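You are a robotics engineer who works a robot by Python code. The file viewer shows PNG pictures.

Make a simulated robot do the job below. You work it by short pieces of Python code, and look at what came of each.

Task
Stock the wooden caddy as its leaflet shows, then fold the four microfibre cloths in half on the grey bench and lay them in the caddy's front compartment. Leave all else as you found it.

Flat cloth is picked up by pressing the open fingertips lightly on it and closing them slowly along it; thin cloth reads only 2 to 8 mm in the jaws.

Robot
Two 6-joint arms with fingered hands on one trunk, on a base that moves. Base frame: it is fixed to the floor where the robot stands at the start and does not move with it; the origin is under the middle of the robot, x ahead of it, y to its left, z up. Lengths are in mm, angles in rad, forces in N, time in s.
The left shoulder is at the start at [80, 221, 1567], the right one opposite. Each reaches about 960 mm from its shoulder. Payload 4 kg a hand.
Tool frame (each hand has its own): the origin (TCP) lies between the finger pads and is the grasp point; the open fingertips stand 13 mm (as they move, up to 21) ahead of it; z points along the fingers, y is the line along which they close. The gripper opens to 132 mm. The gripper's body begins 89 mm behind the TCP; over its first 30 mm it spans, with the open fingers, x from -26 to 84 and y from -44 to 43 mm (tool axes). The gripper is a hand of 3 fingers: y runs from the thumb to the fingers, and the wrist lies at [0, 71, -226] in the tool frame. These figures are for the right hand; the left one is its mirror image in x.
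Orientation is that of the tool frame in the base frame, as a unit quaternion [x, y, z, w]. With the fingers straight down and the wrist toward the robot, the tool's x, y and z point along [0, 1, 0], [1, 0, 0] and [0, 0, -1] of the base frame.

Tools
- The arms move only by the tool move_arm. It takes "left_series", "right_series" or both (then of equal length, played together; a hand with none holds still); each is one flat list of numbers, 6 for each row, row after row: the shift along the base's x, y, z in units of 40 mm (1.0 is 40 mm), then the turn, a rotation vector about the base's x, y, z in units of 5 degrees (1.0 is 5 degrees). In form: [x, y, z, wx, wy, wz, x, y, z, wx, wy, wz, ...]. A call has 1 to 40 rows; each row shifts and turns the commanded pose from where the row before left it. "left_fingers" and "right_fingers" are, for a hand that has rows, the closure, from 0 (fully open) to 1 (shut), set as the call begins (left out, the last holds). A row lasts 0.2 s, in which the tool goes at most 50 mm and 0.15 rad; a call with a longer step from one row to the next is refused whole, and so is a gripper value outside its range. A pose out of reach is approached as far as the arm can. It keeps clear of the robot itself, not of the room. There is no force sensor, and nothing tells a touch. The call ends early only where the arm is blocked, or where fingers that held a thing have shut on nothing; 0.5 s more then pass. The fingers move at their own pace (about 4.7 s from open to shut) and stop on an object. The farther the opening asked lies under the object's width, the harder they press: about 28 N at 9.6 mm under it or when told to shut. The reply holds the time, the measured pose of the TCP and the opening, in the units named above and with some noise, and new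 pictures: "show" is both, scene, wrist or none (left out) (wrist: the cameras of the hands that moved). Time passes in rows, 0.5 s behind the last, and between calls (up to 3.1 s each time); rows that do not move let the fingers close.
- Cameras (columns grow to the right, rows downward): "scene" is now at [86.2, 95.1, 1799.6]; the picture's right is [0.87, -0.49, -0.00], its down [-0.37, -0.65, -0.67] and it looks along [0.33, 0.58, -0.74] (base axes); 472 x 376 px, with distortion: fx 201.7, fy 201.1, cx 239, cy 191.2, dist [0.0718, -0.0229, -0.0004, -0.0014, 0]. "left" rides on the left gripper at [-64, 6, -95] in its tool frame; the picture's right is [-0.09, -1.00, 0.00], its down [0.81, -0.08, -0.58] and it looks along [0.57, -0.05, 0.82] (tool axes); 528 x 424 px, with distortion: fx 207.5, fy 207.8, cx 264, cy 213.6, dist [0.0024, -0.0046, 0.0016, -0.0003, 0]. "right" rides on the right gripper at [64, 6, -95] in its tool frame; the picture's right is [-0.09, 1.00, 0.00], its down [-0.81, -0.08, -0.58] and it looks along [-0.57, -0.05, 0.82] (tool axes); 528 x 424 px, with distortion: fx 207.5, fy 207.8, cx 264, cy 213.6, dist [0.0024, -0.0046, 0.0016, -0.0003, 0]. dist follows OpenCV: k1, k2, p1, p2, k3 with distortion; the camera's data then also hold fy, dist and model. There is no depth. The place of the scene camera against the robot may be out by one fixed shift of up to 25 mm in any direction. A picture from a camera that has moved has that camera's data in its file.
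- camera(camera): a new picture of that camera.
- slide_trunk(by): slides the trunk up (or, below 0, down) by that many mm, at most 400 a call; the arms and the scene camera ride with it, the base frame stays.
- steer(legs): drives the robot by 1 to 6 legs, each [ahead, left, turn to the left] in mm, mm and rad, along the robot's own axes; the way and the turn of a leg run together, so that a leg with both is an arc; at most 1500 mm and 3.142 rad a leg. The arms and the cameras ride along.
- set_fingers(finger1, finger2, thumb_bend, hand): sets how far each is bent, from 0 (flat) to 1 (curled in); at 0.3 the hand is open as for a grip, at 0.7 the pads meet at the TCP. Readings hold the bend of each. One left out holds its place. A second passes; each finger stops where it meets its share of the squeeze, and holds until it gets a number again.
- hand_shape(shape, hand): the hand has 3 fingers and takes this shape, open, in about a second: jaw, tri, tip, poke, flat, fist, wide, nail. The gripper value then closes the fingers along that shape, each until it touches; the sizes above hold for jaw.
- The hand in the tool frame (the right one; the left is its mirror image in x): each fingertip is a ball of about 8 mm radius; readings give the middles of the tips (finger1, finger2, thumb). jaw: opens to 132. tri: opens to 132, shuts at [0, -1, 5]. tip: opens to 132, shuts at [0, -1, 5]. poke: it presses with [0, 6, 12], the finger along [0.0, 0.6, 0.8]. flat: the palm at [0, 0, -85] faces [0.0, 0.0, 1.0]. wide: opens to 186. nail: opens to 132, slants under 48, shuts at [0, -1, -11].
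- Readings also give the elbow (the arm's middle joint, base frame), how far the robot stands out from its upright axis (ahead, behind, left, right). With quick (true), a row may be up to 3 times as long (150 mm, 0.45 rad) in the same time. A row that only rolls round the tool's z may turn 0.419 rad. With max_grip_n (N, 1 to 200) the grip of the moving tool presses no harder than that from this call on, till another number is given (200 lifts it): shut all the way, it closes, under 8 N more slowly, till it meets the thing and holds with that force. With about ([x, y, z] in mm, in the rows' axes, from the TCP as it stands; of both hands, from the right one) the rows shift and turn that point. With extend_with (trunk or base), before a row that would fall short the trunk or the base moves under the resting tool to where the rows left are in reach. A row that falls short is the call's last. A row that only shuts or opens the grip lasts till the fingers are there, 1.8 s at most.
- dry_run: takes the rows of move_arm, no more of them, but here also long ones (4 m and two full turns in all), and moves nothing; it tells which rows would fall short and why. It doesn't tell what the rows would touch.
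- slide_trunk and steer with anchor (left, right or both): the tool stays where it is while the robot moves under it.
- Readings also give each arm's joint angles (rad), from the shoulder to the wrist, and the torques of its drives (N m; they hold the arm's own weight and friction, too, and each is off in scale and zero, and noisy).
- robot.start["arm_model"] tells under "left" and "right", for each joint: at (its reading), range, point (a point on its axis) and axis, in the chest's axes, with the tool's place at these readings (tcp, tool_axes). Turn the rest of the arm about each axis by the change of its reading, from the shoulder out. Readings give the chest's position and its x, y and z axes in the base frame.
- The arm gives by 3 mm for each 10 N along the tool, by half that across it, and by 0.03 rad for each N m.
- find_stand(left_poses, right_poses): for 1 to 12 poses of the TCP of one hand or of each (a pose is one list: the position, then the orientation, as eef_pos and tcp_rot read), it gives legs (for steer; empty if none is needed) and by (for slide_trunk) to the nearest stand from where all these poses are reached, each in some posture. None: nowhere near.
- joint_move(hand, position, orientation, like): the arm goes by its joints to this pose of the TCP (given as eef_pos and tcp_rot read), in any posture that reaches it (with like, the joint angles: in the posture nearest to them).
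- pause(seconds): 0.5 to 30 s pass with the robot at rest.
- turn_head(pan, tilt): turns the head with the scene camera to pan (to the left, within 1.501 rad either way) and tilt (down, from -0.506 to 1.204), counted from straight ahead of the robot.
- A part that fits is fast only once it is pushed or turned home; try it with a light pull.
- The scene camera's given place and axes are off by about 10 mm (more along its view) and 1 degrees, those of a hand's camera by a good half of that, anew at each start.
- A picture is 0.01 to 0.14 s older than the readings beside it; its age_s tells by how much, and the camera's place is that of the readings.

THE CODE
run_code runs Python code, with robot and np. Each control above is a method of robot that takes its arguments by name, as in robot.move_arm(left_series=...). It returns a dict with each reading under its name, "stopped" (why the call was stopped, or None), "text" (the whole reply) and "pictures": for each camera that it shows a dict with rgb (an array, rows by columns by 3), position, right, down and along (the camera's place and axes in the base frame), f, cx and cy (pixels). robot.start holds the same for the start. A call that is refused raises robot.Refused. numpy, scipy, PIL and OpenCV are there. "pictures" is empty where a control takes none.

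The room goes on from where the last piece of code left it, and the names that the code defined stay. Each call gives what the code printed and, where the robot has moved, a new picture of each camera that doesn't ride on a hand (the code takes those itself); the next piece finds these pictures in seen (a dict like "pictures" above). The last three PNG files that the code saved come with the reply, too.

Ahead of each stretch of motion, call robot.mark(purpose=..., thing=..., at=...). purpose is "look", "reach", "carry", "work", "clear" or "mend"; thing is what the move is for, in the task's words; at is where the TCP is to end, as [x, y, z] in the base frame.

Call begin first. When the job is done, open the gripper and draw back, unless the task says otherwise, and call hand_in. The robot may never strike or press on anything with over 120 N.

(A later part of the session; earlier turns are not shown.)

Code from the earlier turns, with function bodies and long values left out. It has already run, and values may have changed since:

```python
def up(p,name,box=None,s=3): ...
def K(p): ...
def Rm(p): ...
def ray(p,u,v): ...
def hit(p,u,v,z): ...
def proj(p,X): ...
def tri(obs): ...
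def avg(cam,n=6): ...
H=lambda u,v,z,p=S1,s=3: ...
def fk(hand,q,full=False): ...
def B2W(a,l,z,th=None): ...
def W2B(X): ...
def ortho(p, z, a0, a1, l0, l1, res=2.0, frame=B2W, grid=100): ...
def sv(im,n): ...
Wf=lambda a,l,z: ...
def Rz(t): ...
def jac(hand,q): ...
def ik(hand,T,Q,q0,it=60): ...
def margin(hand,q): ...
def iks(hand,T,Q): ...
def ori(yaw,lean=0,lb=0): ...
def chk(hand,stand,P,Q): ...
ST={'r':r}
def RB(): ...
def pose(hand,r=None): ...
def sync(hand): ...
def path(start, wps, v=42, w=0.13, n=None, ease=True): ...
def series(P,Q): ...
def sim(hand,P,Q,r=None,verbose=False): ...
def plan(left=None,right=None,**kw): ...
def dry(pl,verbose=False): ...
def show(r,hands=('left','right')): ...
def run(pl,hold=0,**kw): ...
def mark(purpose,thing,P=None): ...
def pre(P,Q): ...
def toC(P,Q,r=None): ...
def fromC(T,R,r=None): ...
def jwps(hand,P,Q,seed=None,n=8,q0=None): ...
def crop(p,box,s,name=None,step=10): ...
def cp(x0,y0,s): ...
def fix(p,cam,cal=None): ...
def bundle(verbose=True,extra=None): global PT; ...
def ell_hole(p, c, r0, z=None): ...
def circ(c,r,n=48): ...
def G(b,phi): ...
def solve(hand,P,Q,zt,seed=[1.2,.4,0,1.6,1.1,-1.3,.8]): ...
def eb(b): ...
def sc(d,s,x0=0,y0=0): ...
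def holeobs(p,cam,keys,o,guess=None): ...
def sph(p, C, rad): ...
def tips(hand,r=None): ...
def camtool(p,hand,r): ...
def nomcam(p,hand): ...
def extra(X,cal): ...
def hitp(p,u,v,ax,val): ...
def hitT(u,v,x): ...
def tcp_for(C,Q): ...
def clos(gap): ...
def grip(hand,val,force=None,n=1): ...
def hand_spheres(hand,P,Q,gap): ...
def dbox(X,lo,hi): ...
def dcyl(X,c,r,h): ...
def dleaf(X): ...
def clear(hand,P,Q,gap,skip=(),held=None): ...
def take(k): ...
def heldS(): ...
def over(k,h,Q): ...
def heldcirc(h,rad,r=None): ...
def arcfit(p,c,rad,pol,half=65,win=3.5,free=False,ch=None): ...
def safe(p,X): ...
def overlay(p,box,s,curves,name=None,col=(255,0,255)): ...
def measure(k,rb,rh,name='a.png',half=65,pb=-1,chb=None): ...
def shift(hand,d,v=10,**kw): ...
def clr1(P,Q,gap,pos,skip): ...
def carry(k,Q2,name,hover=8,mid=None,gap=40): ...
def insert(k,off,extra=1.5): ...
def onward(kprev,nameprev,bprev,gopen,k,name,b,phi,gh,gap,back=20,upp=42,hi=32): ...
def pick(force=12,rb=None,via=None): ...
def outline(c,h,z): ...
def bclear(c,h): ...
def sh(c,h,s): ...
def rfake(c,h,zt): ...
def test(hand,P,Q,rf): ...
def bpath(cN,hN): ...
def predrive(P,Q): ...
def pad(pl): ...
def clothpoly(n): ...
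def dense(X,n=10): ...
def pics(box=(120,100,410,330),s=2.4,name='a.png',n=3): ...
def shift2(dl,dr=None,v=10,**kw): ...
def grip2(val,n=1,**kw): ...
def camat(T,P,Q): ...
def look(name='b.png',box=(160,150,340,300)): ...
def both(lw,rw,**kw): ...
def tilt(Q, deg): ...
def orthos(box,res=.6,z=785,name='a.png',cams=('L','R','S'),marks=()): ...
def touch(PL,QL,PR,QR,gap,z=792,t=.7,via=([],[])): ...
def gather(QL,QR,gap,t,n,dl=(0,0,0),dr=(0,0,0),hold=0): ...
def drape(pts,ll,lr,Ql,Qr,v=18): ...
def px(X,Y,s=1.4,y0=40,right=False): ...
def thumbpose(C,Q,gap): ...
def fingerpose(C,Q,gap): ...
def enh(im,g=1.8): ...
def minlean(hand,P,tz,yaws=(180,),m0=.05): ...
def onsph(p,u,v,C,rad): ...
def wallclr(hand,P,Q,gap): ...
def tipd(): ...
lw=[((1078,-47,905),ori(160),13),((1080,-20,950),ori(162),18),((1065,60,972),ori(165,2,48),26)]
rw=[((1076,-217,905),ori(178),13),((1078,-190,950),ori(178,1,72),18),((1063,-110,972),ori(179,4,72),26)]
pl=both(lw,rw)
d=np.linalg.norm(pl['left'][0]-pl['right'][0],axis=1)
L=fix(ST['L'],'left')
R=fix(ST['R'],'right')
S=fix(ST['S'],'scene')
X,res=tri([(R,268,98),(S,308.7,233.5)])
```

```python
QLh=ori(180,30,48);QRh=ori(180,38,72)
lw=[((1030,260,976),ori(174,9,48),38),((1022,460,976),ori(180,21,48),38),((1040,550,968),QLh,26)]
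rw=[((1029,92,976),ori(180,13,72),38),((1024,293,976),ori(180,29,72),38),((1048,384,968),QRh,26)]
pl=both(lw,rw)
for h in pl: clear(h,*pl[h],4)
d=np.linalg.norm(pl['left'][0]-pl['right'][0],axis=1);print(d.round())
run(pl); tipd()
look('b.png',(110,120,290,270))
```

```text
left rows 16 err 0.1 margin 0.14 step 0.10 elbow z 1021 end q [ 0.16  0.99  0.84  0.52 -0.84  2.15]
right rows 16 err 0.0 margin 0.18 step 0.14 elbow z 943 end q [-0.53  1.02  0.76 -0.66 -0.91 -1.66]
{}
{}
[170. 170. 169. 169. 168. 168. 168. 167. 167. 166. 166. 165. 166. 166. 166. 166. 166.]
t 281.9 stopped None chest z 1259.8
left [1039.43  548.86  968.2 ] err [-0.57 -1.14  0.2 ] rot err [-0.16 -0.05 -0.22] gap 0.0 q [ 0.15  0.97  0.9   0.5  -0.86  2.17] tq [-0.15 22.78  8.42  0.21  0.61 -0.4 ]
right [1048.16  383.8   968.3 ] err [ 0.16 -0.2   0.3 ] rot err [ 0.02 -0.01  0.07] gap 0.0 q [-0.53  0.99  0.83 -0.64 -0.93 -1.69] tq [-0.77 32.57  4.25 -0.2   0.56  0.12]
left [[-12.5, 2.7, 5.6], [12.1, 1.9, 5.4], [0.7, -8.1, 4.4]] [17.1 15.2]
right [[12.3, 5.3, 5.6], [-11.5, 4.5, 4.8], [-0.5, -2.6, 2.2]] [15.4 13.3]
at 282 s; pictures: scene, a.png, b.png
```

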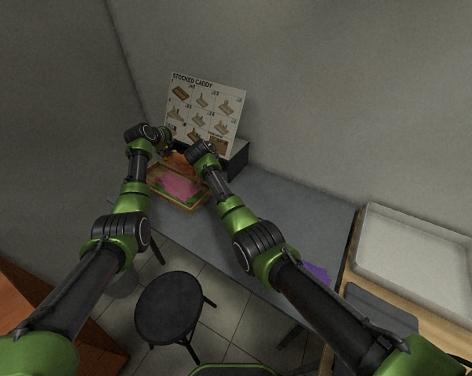

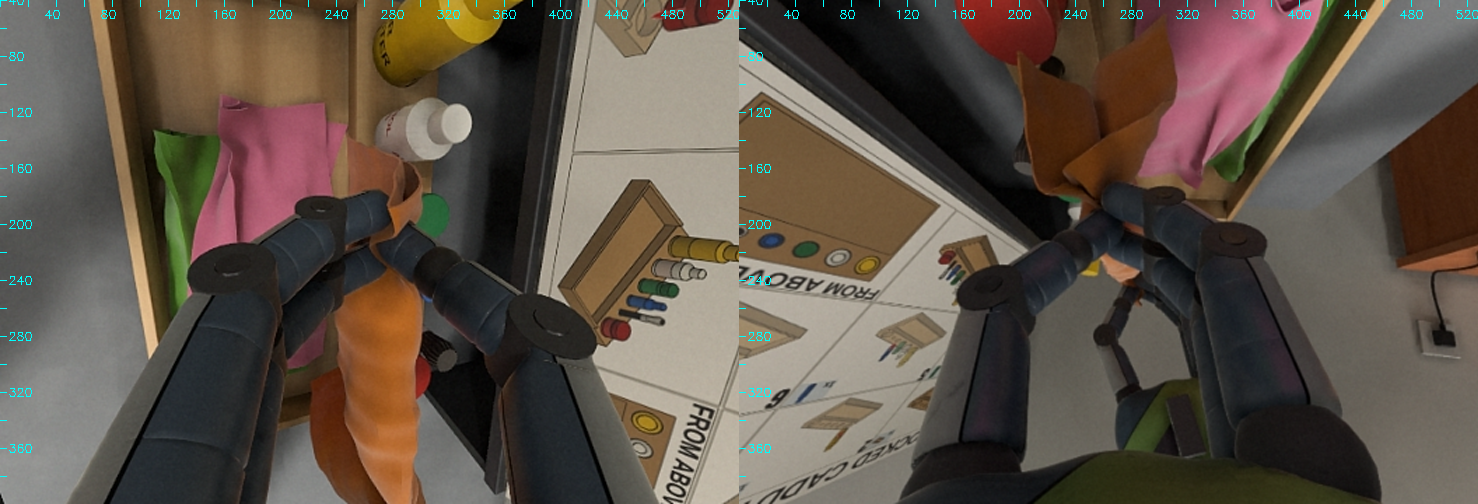

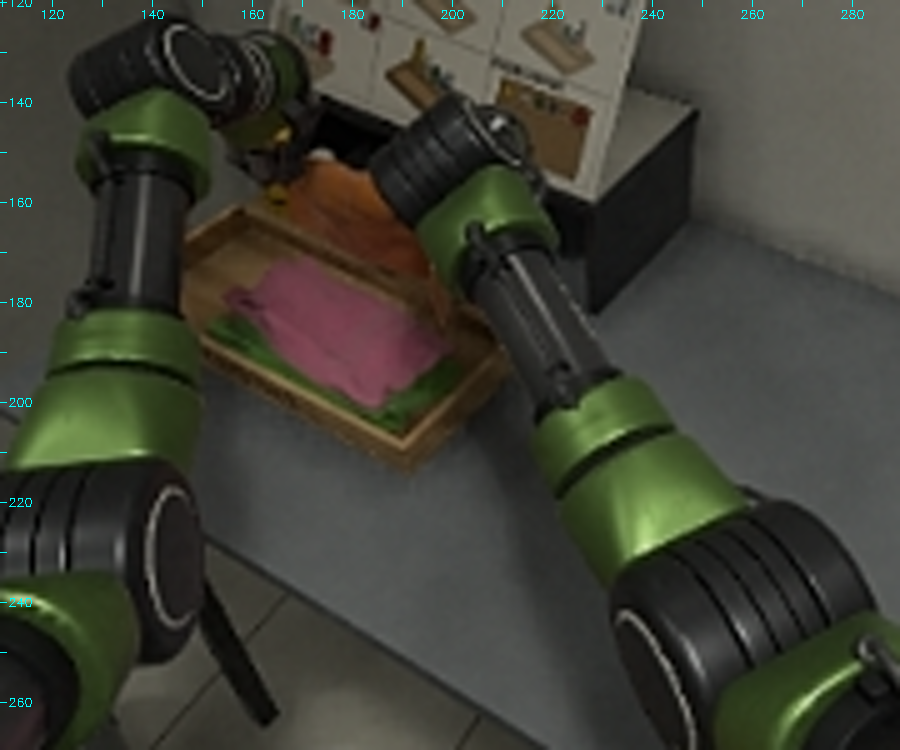

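```python
L=fix(ST['L'],'left');R=fix(ST['R'],'right');S=fix(ST['S'],'scene')
X,res=tri([(R,304,50),(L,224,313)]);print('BR',W2B(X).round(),res)
print('TR',[onsph(R,198,76,(1049,387,963),r) for r in(80,95)])
print('BL',[onsph(L,248,138,(1043,551,963),r) for r in(110,125)])
sv(np.hstack([crop(ST['L'],(200,120,360,414),3.2),crop(ST['R'],(180,30,340,324),3.2)]),'a.png')
for P in[(1070,380,945),(1075,384,935)]: print(P,minlean('right',P,1260,m0=.15))
```

```text
BR [1035.  389.  834.] [0.1 0.1]
TR [array([1092.,  351.,  906.]), array([1103.,  365.,  888.])]
BL [array([1059.,  598.,  865.]), array([1064.,  600.,  850.])]
(1070, 380, 945) (33, 75, 180, array([-0.49,  1.16,  0.46, -0.65, -0.83, -1.65]), array([ 791.,  -30., 1145.]))
(1075, 384, 935) (36, 75, 180, array([-0.48,  1.15,  0.44, -0.68, -0.76, -1.59]), array([ 792.,  -33., 1139.]))
at 282 s; pictures: a.png
```

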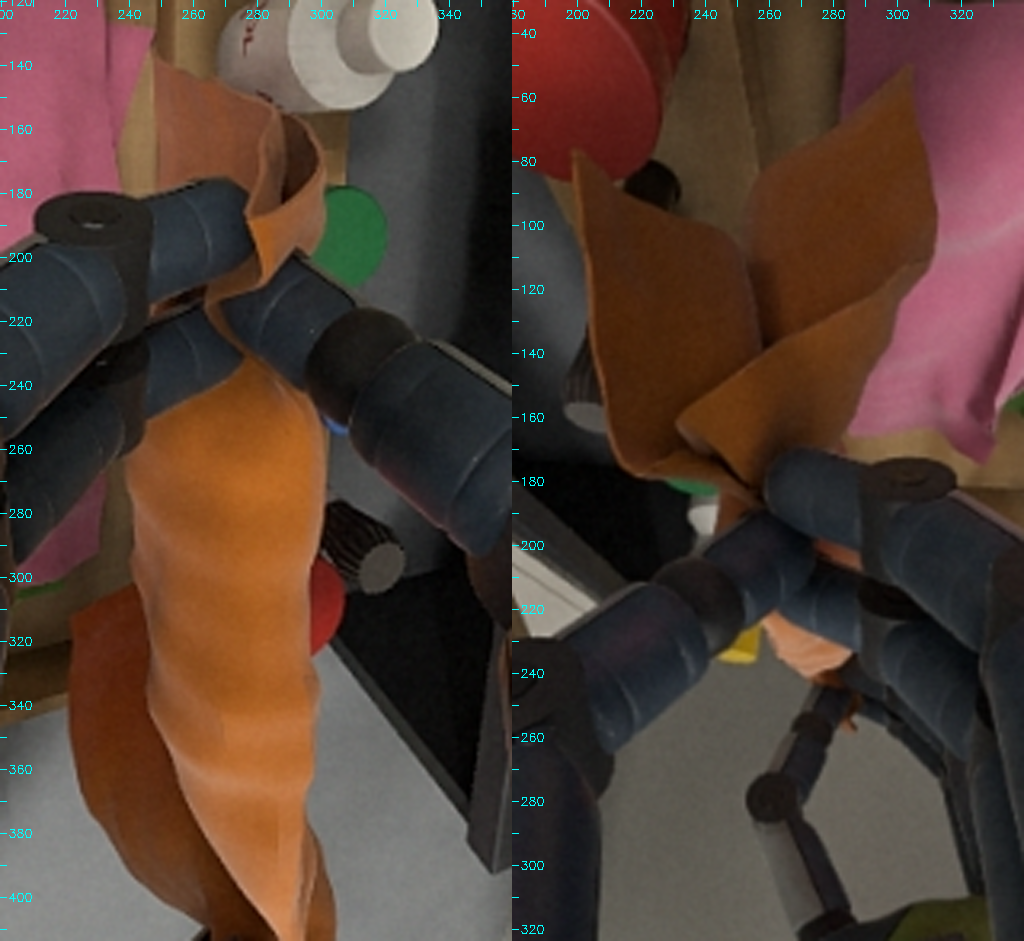

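```python
QLe=ori(180,24,65);QRe=ori(180,41,82)
lw=[((1052,543,951),QLh,14),((1053,547,934),QLh,12),((1040,560,908),ori(180,31,48),14),((1018,566,872),ori(180,28,52),16),((998,566,843),ori(180,26,58),14),((984,566,830),QLe,10)]
rw=[((1066,378,951),ori(180,39,72),14),((1067,382,934),ori(180,40,72),12),((1046,394,908),ori(180,42,74),14),((1020,400,872),ori(180,42,76),16),((1000,400,846),ori(180,41,80),14),((988,400,834),QRe,10)]
pl=both(lw,rw)
for h in pl: clear(h,*pl[h],10)
d=np.linalg.norm(pl['left'][0]-pl['right'][0],axis=1);print(d.round())
run(pl); tipd()
look('b.png',(110,120,290,270))
orthos((890,1130,320,730),res=.5,z=800,name='c.png',cams=('L',))
```

```text
left rows 14 err 0.1 margin 0.59 step 0.05 elbow z 1067 end q [ 0.19  0.94  0.62  0.5  -0.72  2.03]
right rows 14 err 0.2 margin 0.50 step 0.05 elbow z 1068 end q [-0.58  0.94  0.54 -0.76 -0.67 -1.34]
{'wallF': (23, 14, 'finger'), 'bench': (27, 14, 'finger')}
{'wallF': (28, 14, 'finger'), 'wallR': (29, 14, 'finger'), 'bench': (30, 14, 'finger')}
[166. 166. 165. 166. 167. 168. 168. 168. 167. 166. 166. 166. 166. 166. 166.]
t 285.5 stopped None chest z 1259.8
left [983.57 564.85 829.4 ] err [-0.43 -1.15 -0.6 ] rot err [-0.11 -0.19 -0.43] gap 0.0 q [ 0.19  0.91  0.68  0.49 -0.74  2.05] tq [-0.35 22.75  7.97  0.37  0.61 -0.43]
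right [987.84 400.32 834.2 ] err [-0.16  0.32  0.2 ] rot err [-0.03 -0.35  0.15] gap 0.0 q [-0.58  0.91  0.6  -0.74 -0.69 -1.37] tq [-0.94 33.3   2.84 -0.18  0.58  0.07]
left [[-12.5, 2.7, 5.6], [12.1, 1.9, 5.4], [0.7, -8.1, 4.4]] [17.1 15.2]
right [[12.3, 5.3, 5.6], [-12.4, 3.4, 5.3], [-0.6, -3.7, 2.6]] [16. 14.]
at 286 s; pictures: scene, a.png, b.png, c.png
```

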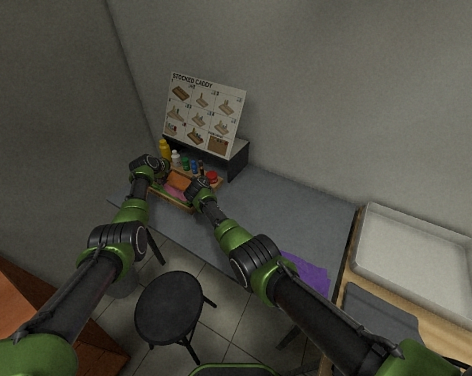

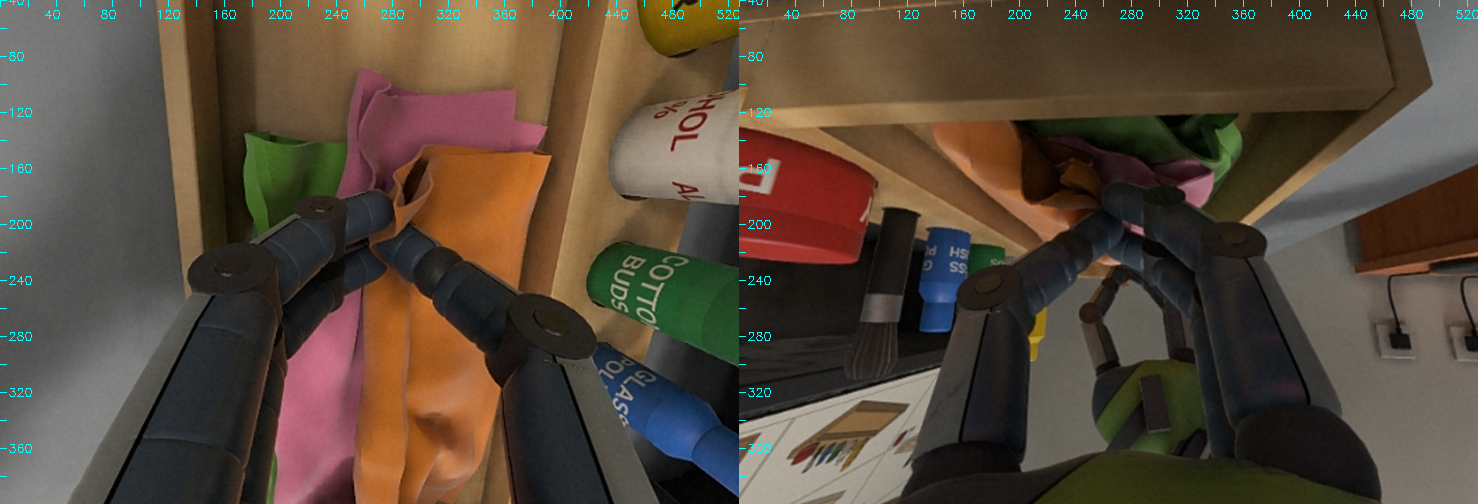

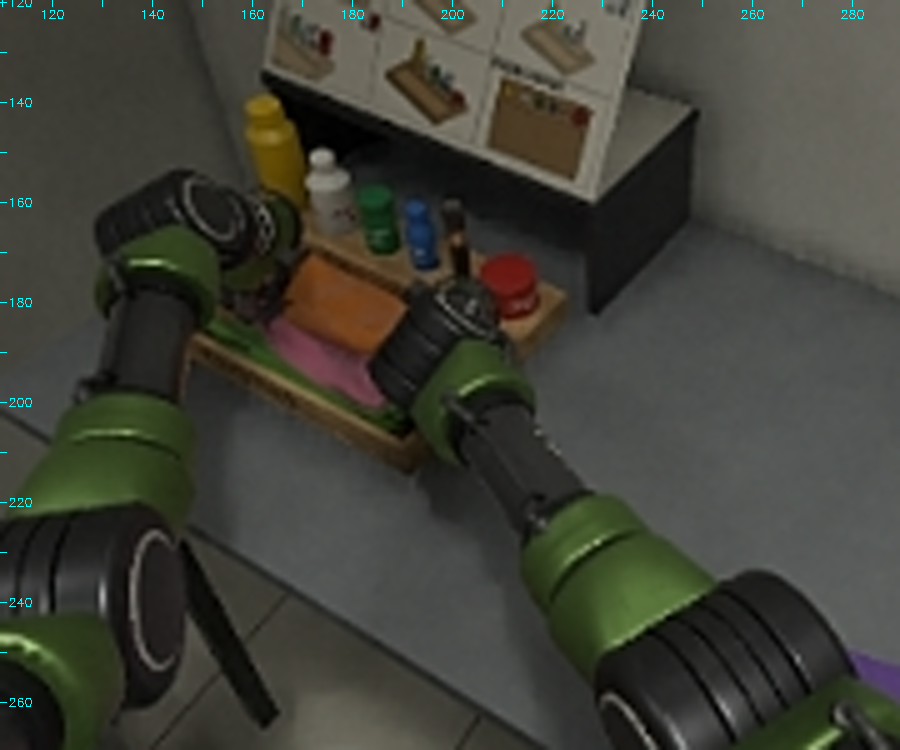

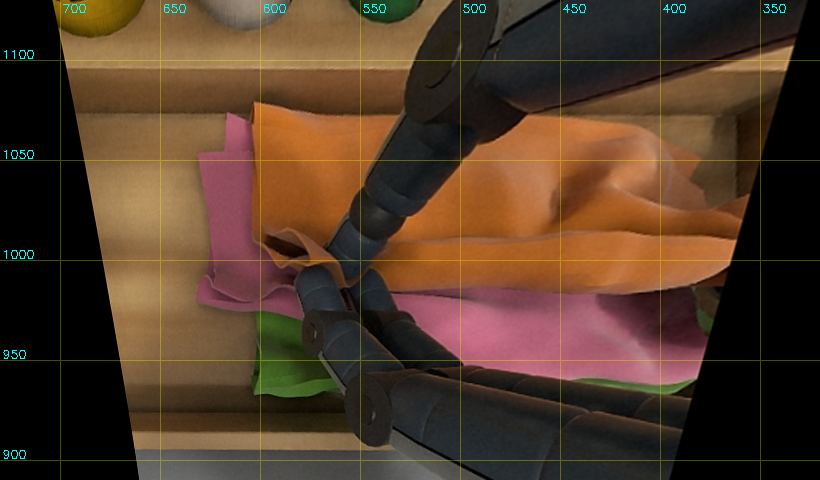

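```python
ST['R']=avg('right',10);ST['L']=avg('left',8)
def br(im,g=1.6): return np.clip(255*(im/255.)**(1/g),0,255).astype(np.uint8)
sv(np.hstack([enh(br(crop(ST['R'],(125,110,305,260),5)),1.6),enh(crop(ST['L'],(245,274,395,424),5),1.6)]),'a.png')
sv(enh(crop(ST['L'],(265,125,405,235),7),1.6),'b.png')
```

```text
at 286 s; pictures: a.png, b.png
```

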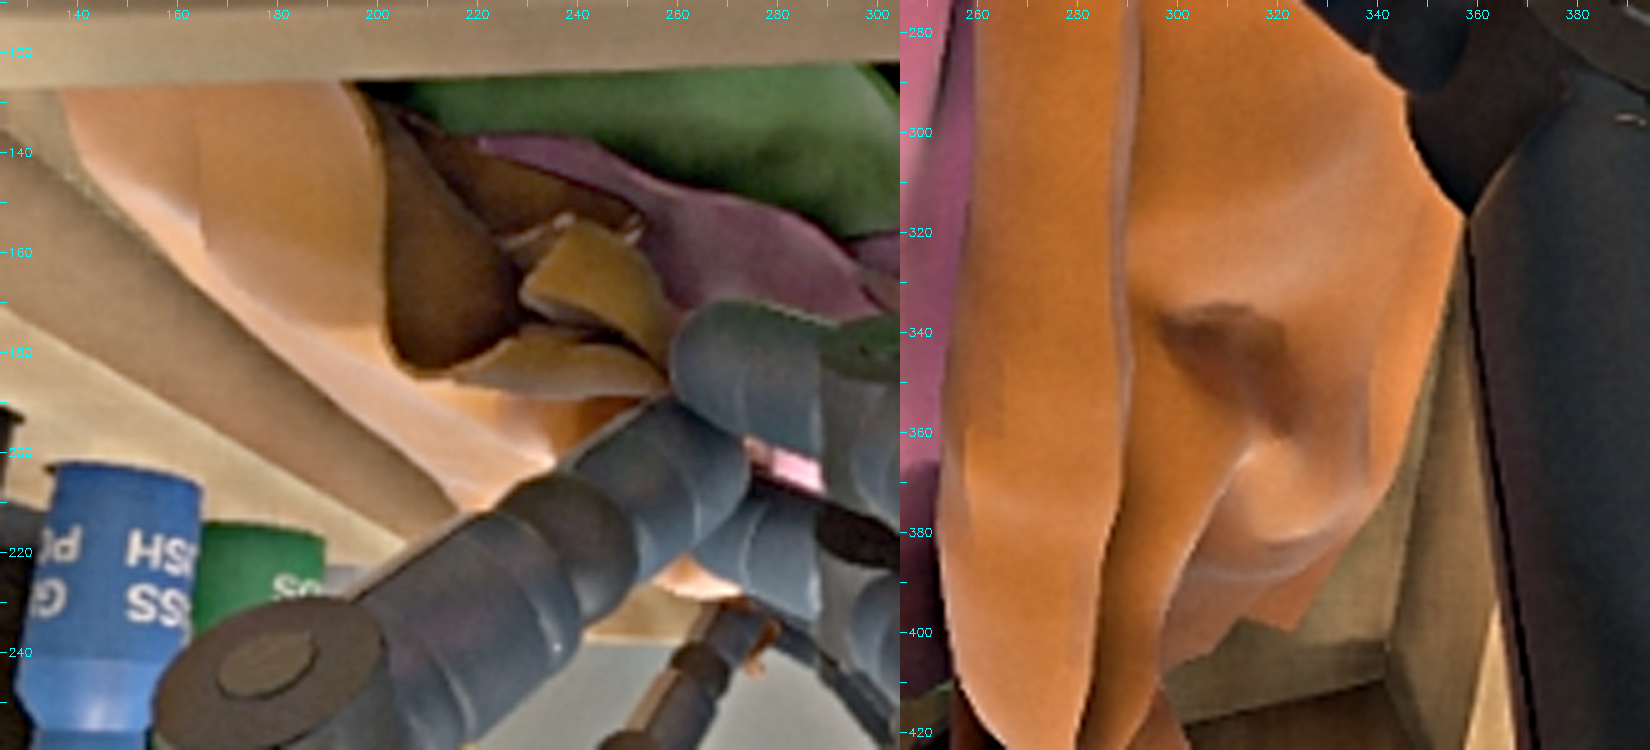

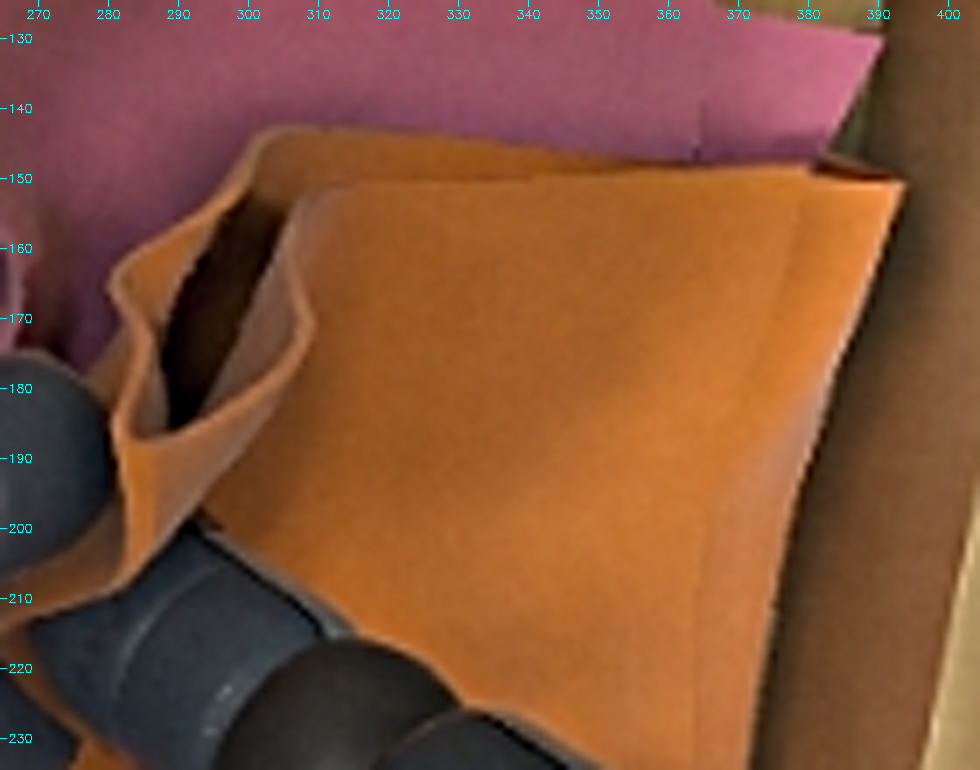

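```python
QLe2=ori(180,25,66);QRe2=ori(180,42,82)
pl=both([((972,574,829),QLe2,6)],[((970,407,834),QRe2,6)],ease=False)
for h in pl: clear(h,*pl[h],10)
run(pl)
pl=both([((972,575,829),QLe2,.5),((972,592,829),ori(180,29,68),5)],[((964,406,840),QRe2,4),((945,385,872),ori(180,36,86),14),((936,340,905),ori(180,26,86),26)])
for h in pl: clear(h,*pl[h],24)
print(np.round(pl['left'][0]).tolist(),np.round(pl['right'][0]).tolist())
```

```text
left rows 4 err 0.0 margin 0.58 step 0.06 elbow z 1056 end q [ 0.21  0.9   0.68  0.5  -0.74  2.02]
right rows 4 err 0.0 margin 0.50 step 0.06 elbow z 1060 end q [-0.6   0.91  0.58 -0.78 -0.69 -1.31]
{'wallF': (12, 4, 'finger'), 'bench': (26, 3, 'finger')}
{'wallF': (13, 4, 'finger'), 'wallR': (29, 0, 'finger'), 'bench': (30, 4, 'finger')}
t 287.2 stopped None chest z 1259.8
left [972.02 572.38 828.9 ] err [ 0.02 -1.62 -0.1 ] rot err [-0.18  0.02  0.06] gap 0.0 q [ 0.21  0.88  0.73  0.48 -0.76  2.04] tq [ 0.16 21.69  8.34  0.14  0.48 -0.37]
right [969.85 406.83 834.8 ] err [-0.15 -0.17  0.8 ] rot err [-0.27 -0.17  0.1 ] gap 0.0 q [-0.61  0.89  0.64 -0.76 -0.71 -1.35] tq [-0.33 31.66  2.94 -0.09  0.48  0.12]
left rows 9 err 0.1 margin 0.59 step 0.05 elbow z 1055 end q [ 0.22  0.92  0.63  0.51 -0.65  1.95]
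right rows 9 err 0.2 margin 0.55 step 0.13 elbow z 1028 end q [-0.62  0.81  1.1  -0.53 -1.25 -1.82]
{'wallF': (7, 9, 'finger'), 'bench': (24, 6, 'finger')}
{'wallF': (9, 1, 'finger'), 'bench': (29, 0, 'finger'), 'wallR': (33, 0, 'finger')}
[[972.0, 574.0, 829.0], [972.0, 574.0, 829.0], [972.0, 574.0, 829.0], [972.0, 575.0, 829.0], [972.0, 576.0, 829.0], [972.0, 577.0, 829.0], [972.0, 581.0, 829.0], [972.0, 585.0, 829.0], [972.0, 589.0, 829.0], [972.0, 592.0, 829.0]] [[970.0, 407.0, 834.0], [969.0, 407.0, 834.0], [967.0, 407.0, 837.0], [963.0, 406.0, 841.0], [958.0, 402.0, 848.0], [952.0, 395.0, 859.0], [946.0, 386.0, 870.0], [941.0, 373.0, 883.0], [938.0, 352.0, 897.0], [936.0, 340.0, 905.0]]
at 287 s; pictures: scene
```

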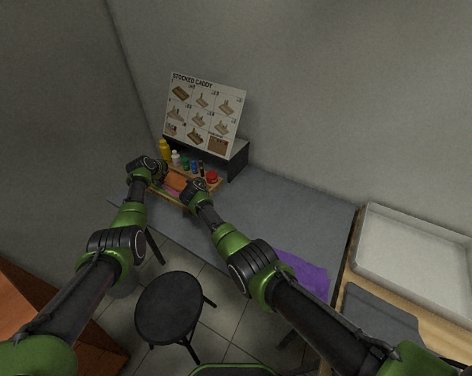

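```python
mark('clear','orange microfibre cloth',(936,340,905))
run(pl,right_fingers=clos(38))
look('b.png',(110,120,290,270))
orthos((890,1130,320,730),res=.5,z=802,name='c.png',cams=('L','R'))
```

```text
t 290.9 stopped None chest z 1259.8
left [972.33 590.67 829.  ] err [ 0.33 -1.33  0.  ] rot err [-0.41 -0.25 -0.35] gap 0.0 q [ 0.21  0.89  0.68  0.5  -0.68  1.96] tq [ 0.12 22.17  8.17  0.19  0.6  -0.42]
right [935.5  340.09 905.6 ] err [-0.5   0.09  0.6 ] rot err [-0.06 -0.13 -0.09] gap 37.6 q [-0.62  0.8   1.13 -0.53 -1.26 -1.82] tq [-1.98 31.1   3.37 -0.35  0.54  0.2 ]
at 291 s; pictures: scene, a.png, b.png, c.png
```

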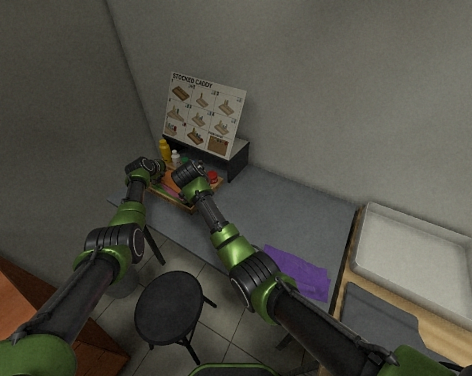

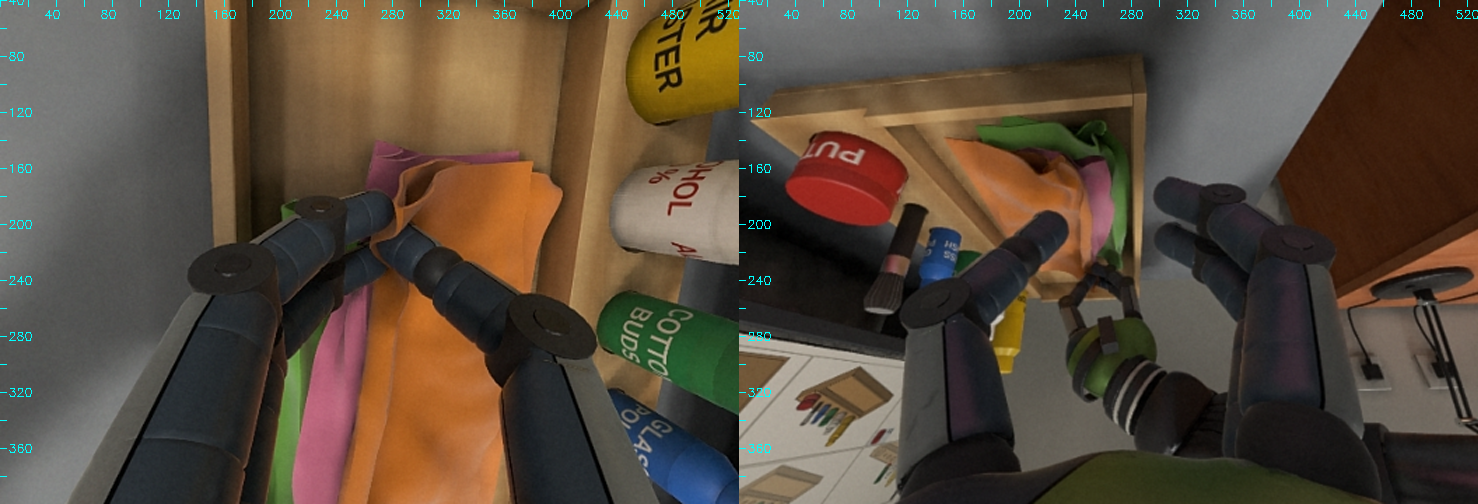

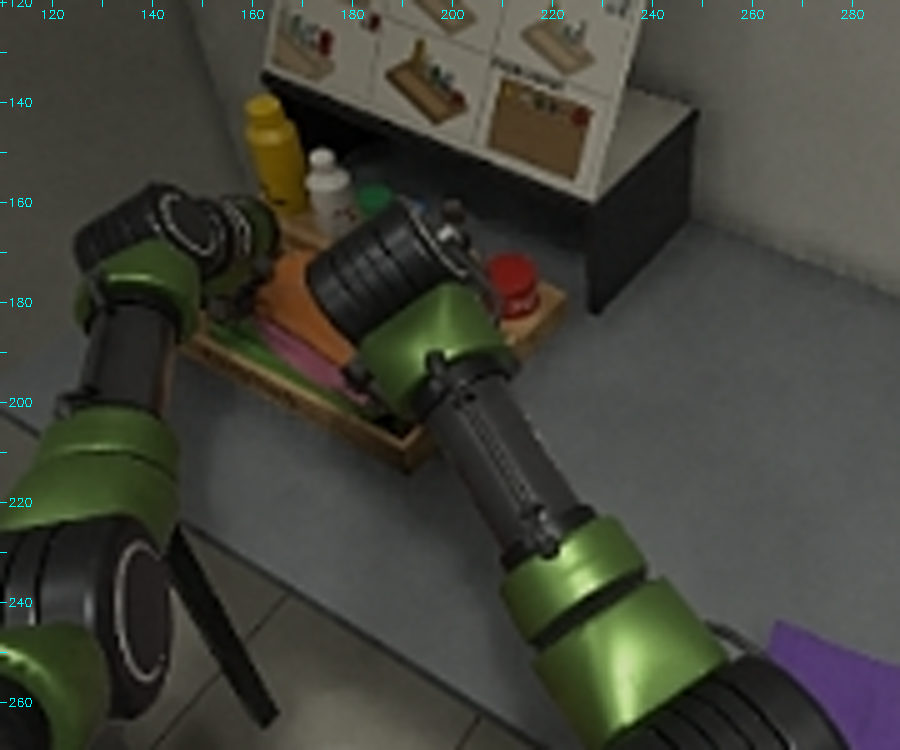

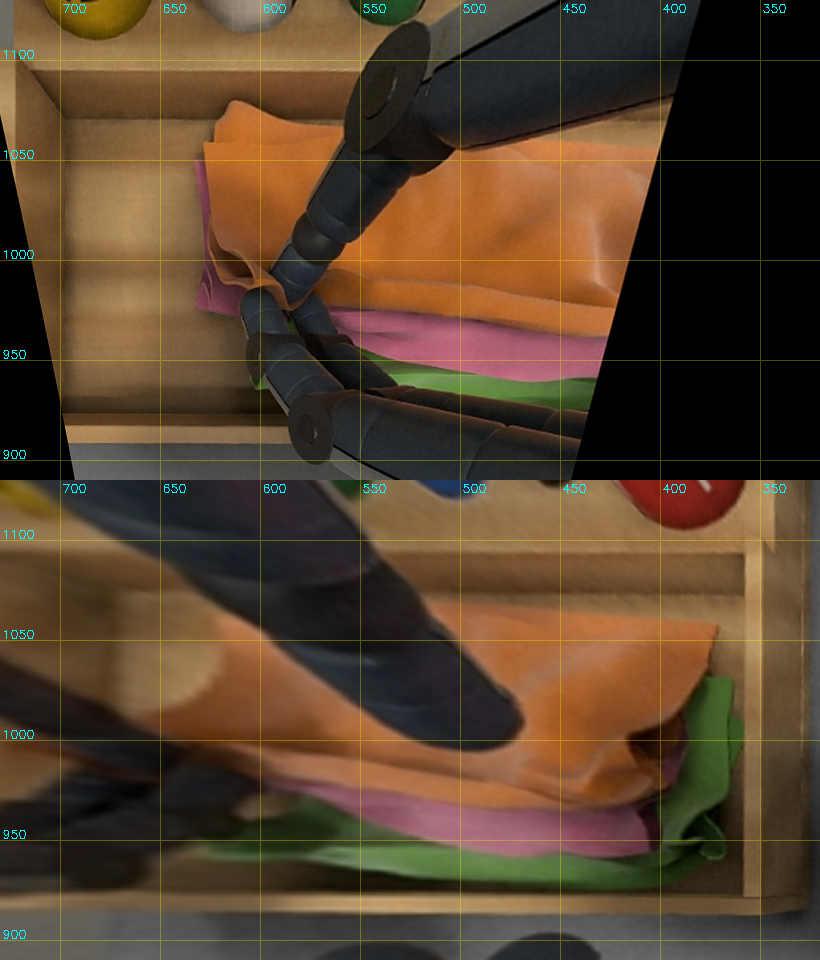

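```python
pl=plan(left=[((965,592,834),ori(180,28,68),5),((953,590,846),ori(180,26,68),9),((945,570,872),ori(180,20,68),16),((950,515,905),ori(180,12,68),26)])
sim('left',*pl['left']);clear('left',*pl['left'],28)
mark('clear','orange microfibre cloth',(950,515,905))
run(pl,left_fingers=clos(38))
look('b.png',(110,120,290,270))
orthos((890,1130,320,730),res=.5,z=805,name='c.png',cams=('L','R'))
```

```text
left rows 10 err 0.2 margin 0.59 step 0.08 elbow z 1046 end q [ 0.19  0.87  1.03  0.4  -1.2   2.33]
{'wallF': (6, 3, 'finger'), 'bench': (24, 0, 'finger')}
t 293.5 stopped None chest z 1259.8
left [949.75 513.37 905.  ] err [-0.25 -1.63  0.  ] rot err [-0.2   0.01 -0.21] gap 37.8 q [ 0.19  0.85  1.06  0.4  -1.22  2.34] tq [ 0.23 21.94  7.52  0.33  0.34 -0.39]
at 293 s; pictures: scene, a.png, b.png, c.png
```

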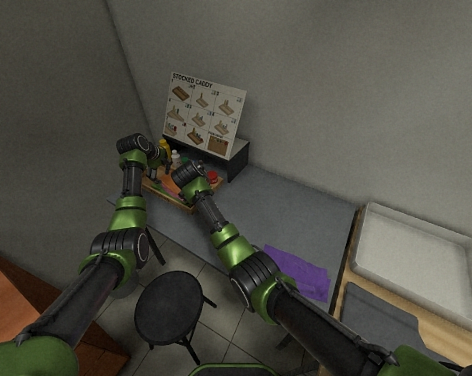

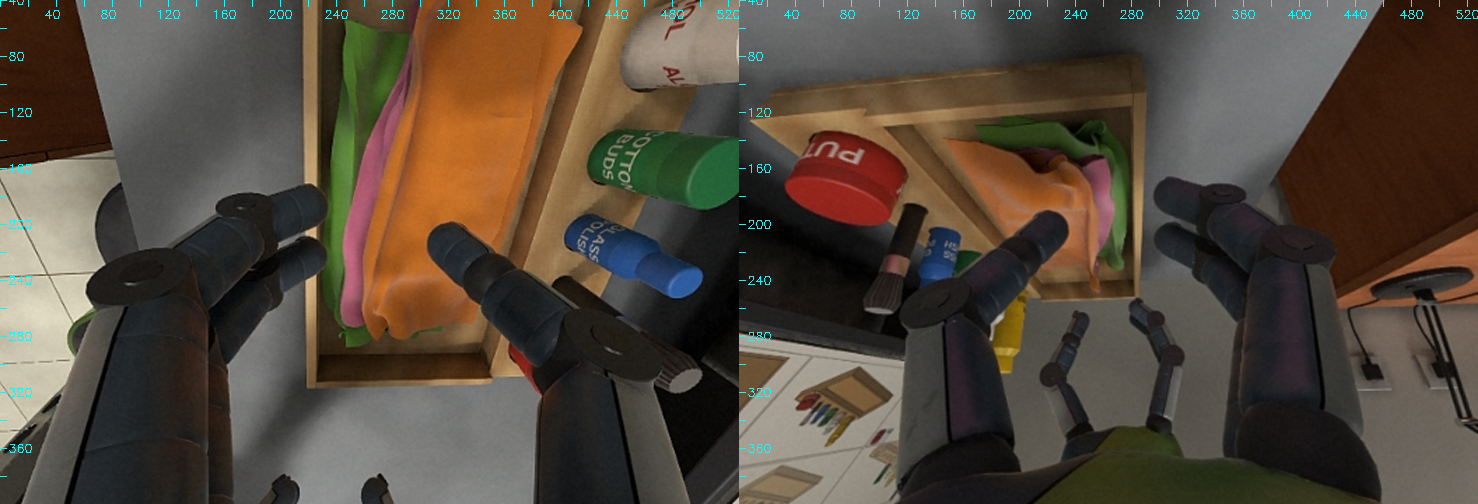

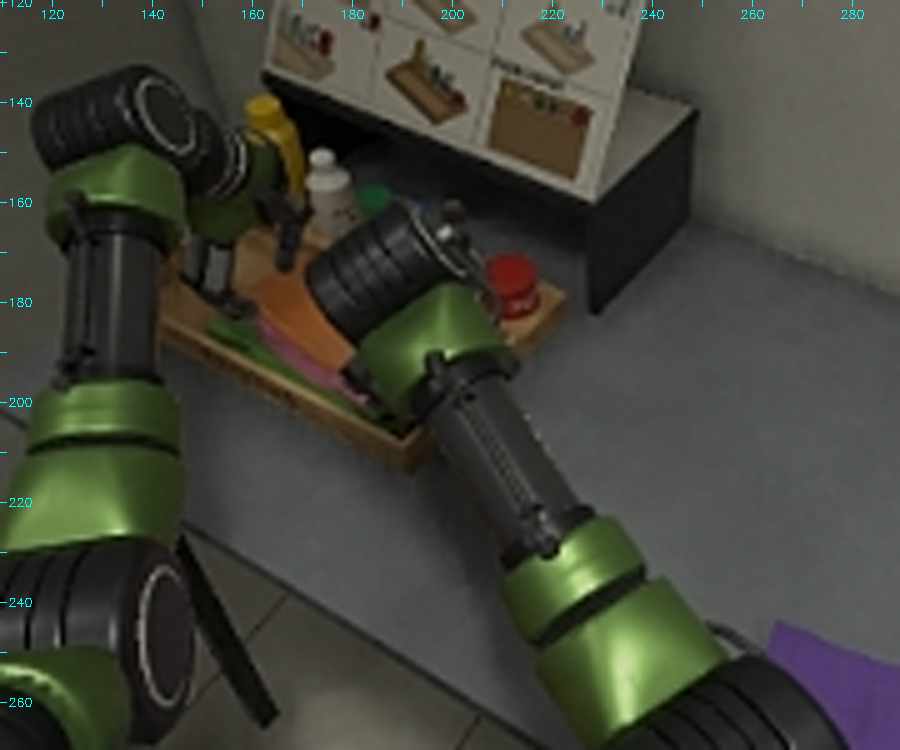

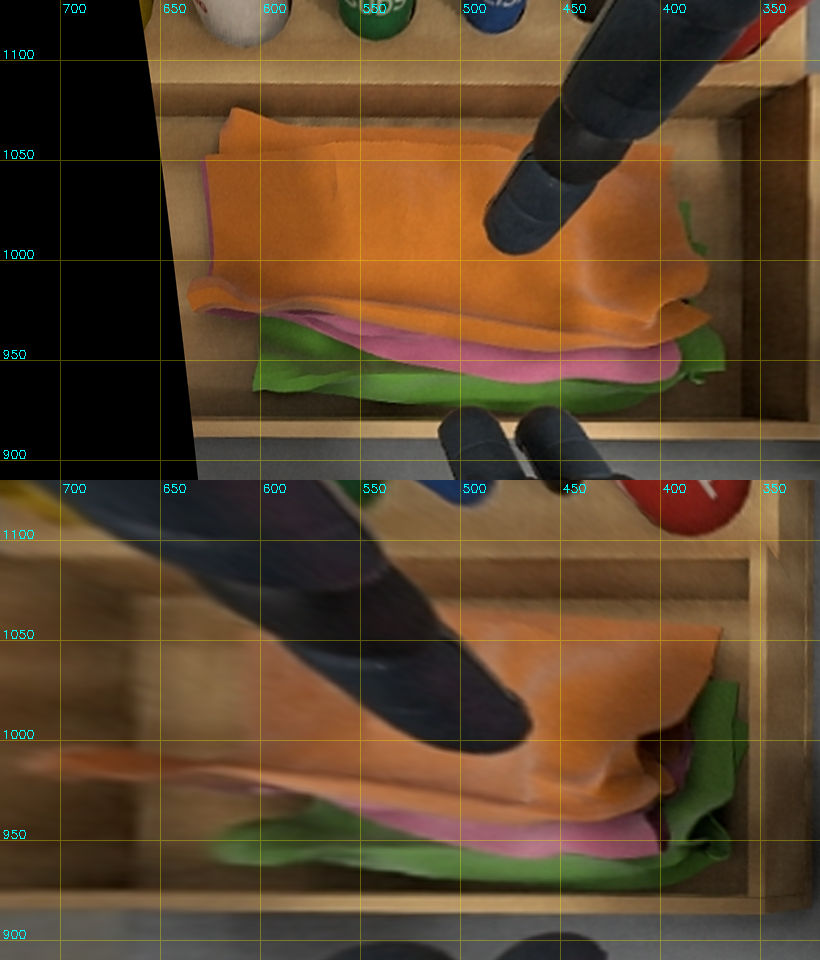

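```python
lw=[((930,400,912),ori(174,6,68),44),((865,40,880),ori(158),44),((848,-56,852),ori(155),30),((846,-64,838),ori(155),16)]
rw=[((925,225,914),ori(180,14,86),44),((893,-130,880),ori(184),44),((884,-224,852),ori(186),30),((883,-232,838),ori(186),16)]
pl=both(lw,rw)
for h in pl: clear(h,*pl[h],38)
d=np.linalg.norm(pl['left'][0]-pl['right'][0],axis=1);print(d.round())
def handgap(pl,gap=38):
    out=[]
    for i in range(len(pl['left'][0])):
        A=hand_spheres('left',pl['left'][0][i],pl['left'][1][i],gap);B=hand_spheres('right',pl['right'][0][i],pl['right'][1][i],gap)
        out.append((np.linalg.norm(A[:,None,:3]-B[None,:,:3],axis=2)-A[:,None,3]-B[None,:,3]).min())
    return np.round(out)
print(handgap(pl))
print(robot.dry_run(**{h+'_series':series(*pl[h]) for h in pl})['text'][:300])
```

```text
left rows 17 err 0.1 margin 0.07 step 0.14 elbow z 898 end q [-0.72  0.19  1.99  0.16 -1.5   2.93]
right rows 17 err 0.1 margin 0.06 step 0.15 elbow z 883 end q [ 0.09 -0.28  2.49 -0.22 -1.55 -2.87]
{}
{'wood': (29, 11, 'arm')}
[176. 175. 174. 174. 173. 173. 172. 172. 172. 172. 172. 172. 172. 172. 172. 172. 172. 172.]
[121. 118. 112. 106. 103. 102. 100.  99.  98.  95.  93.  90.  88.  88.  88.  88.  88.  88.]
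every row is in reach
left fingertips at the last pose, as now bent (base frame): [[775.0, 290.0, 833.0], [774.0, 266.0, 832.0], [829.0, 277.0, 834.0]]
right fingertips at the last pose, as now bent (base frame): [[885.0, 115.0, 834.0], [873.0, 136.0, 833.0], [926.0, 153.0, 835.0]]
at 293 s; pictures: scene
```

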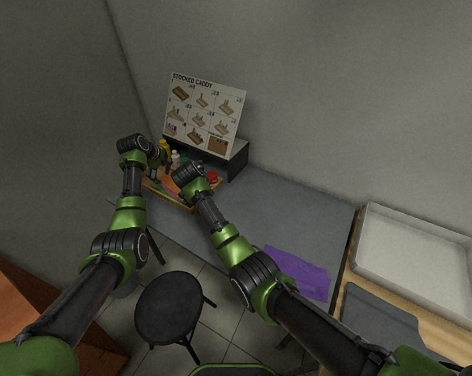

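```python
mark('reach','purple microfibre cloth',(846,-64,794))
run(pl,left_fingers=clos(40),right_fingers=clos(40))
look('b.png',(110,120,290,270))
orthos((800,1010,-290,30),res=.4,z=786,name='c.png',cams=('L','R'))
```

```text
t 298.0 stopped None chest z 1259.8
left [845.57 -65.26 838.3 ] err [-0.43 -1.26  0.3 ] rot err [-0.24 -0.34  0.05] gap 39.4 q [-0.72  0.18  2.    0.16 -1.49  2.94] tq [ 0.5   9.78  7.1   0.22  0.39 -0.39]
right [ 882.73 -232.64  838.7 ] err [-0.27 -0.64  0.7 ] rot err [ 0.25  0.04 -0.  ] gap 38.7 q [ 0.1  -0.28  2.5  -0.21 -1.55 -2.87] tq [-0.94  4.17  3.24 -0.09  0.48 -0.04]
at 298 s; pictures: scene, a.png, b.png, c.png
```

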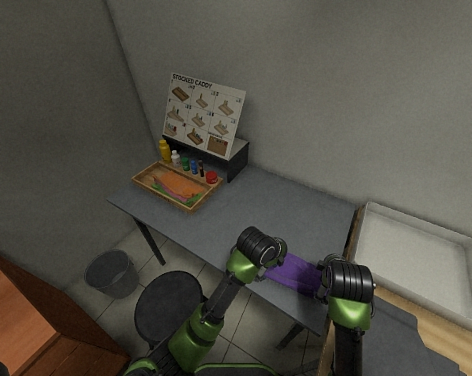

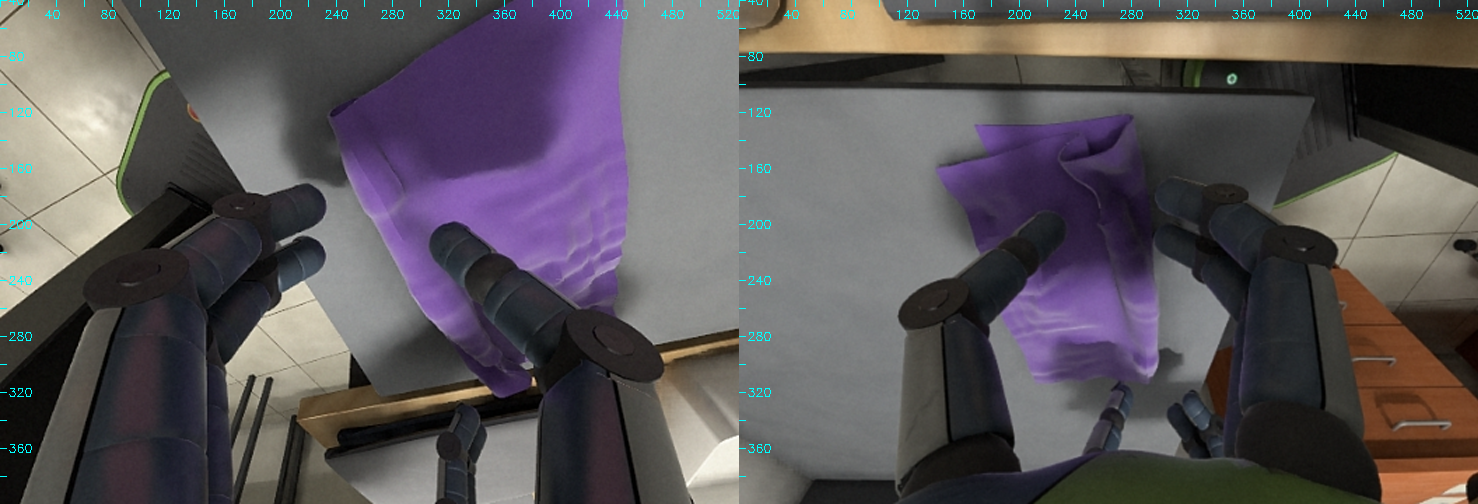

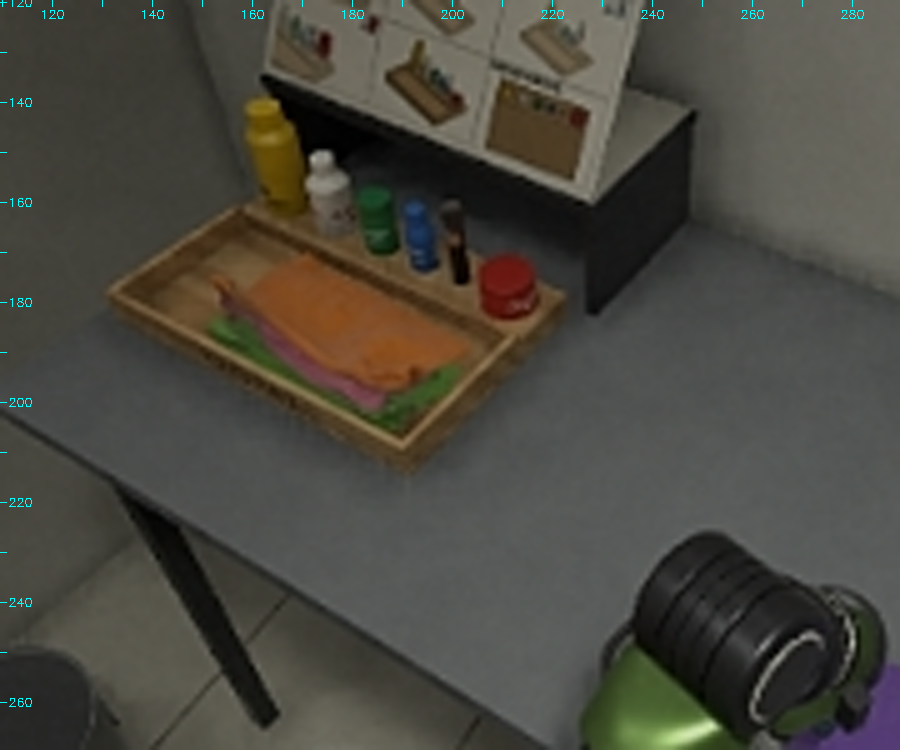

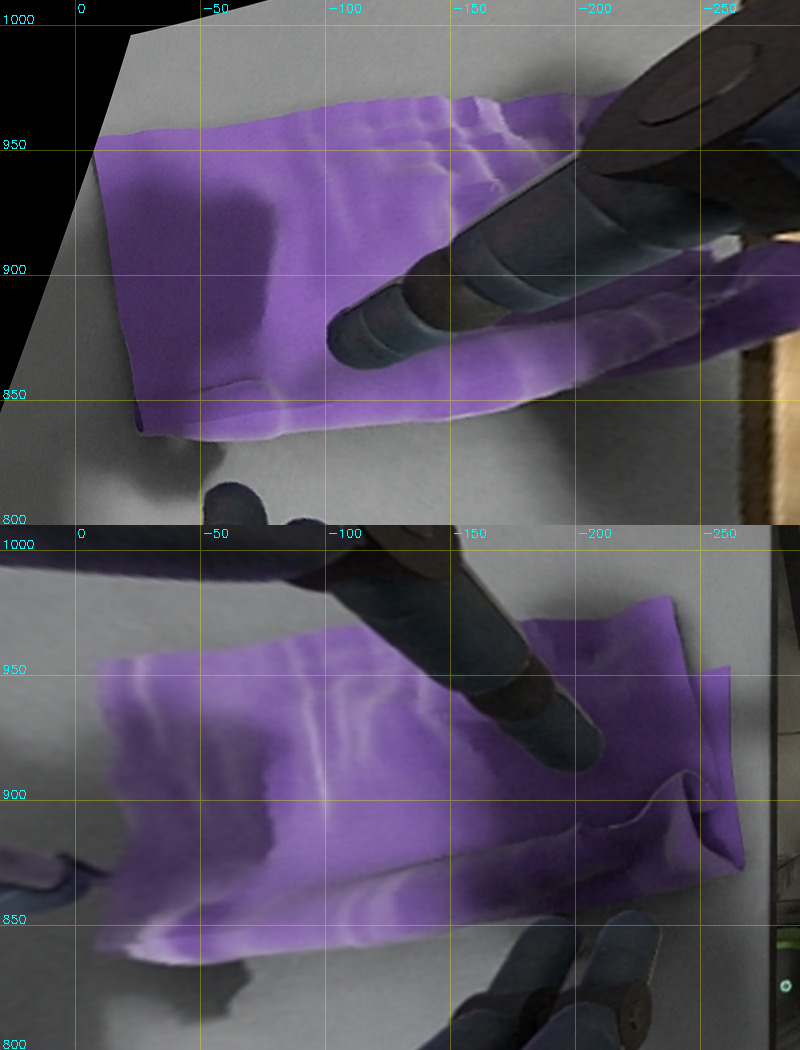

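```python
Ql=tilt(ori(155),1.0);Qr=ori(186)
PL=np.array([833,-55,793.6]);PR=np.array([877,-224,799.])
pl=both([(PL+[2,-1,14],Ql,14),(PL,Ql,6)],[(PR+[1,0,20],Qr,12),(PR,Qr,7)])
run(pl,left_fingers=clos(36),right_fingers=clos(39),max_grip_n=200)
print(tips('left').round(1),tips('right').round(1))
mark('work','purple microfibre cloth',PL+[20,2,0])
shift('left',[20,2,0],v=6)
print(tips('left').round(1))
pics(box=(100,40,500,330),s=1.8)
orthos((800,1010,-290,30),res=.4,z=786,name='c.png',cams=('L','R'))
```

```text
left rows 6 err 0.1 margin 0.07 step 0.03 elbow z 892 end q [-0.7   0.11  1.95  0.18 -1.4   2.9 ]
right rows 6 err 0.1 margin 0.08 step 0.03 elbow z 888 end q [ 0.04 -0.34  2.41 -0.25 -1.42 -2.8 ]
t 299.8 stopped None chest z 1259.9
left [832.67 -56.05 795.6 ] err [-0.33 -1.05  2.  ] rot err [-0.22 -0.46 -0.11] gap 35.4 q [-0.71  0.11  1.96  0.17 -1.4   2.91] tq [ 0.65  7.29  6.18 -0.04  0.19 -0.41]
right [ 876.77 -224.28  800.1 ] err [-0.23 -0.28  1.1 ] rot err [ 0.18  0.14 -0.16] gap 38.7 q [ 0.05 -0.34  2.42 -0.24 -1.42 -2.81] tq [-1.47  4.04  3.38 -0.03  0.48 -0.13]
[[814.  -34.5 790.9]
 [804.1 -56.1 790.9]
 [856.7 -67.6 791. ]] [[ 850.2 -238.8  795.5]
 [ 848.7 -214.3  794.3]
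 [ 905.2 -221.7  796.8]]
t 301.2 stopped None chest z 1259.8
left [851.9  -53.95 795.5 ] err [-1.1  -0.95  1.9 ] rot err [-0.22 -0.46 -0.11] gap 36.2 q [-0.7   0.15  1.9   0.18 -1.39  2.89] tq [-0.11  9.75  5.85 -0.12  0.53 -0.37]
[[833.2 -32.4 790.8]
 [823.3 -54.  790.8]
 [876.  -65.3 790.7]]
at 301 s; pictures: scene, a.png, c.png
```

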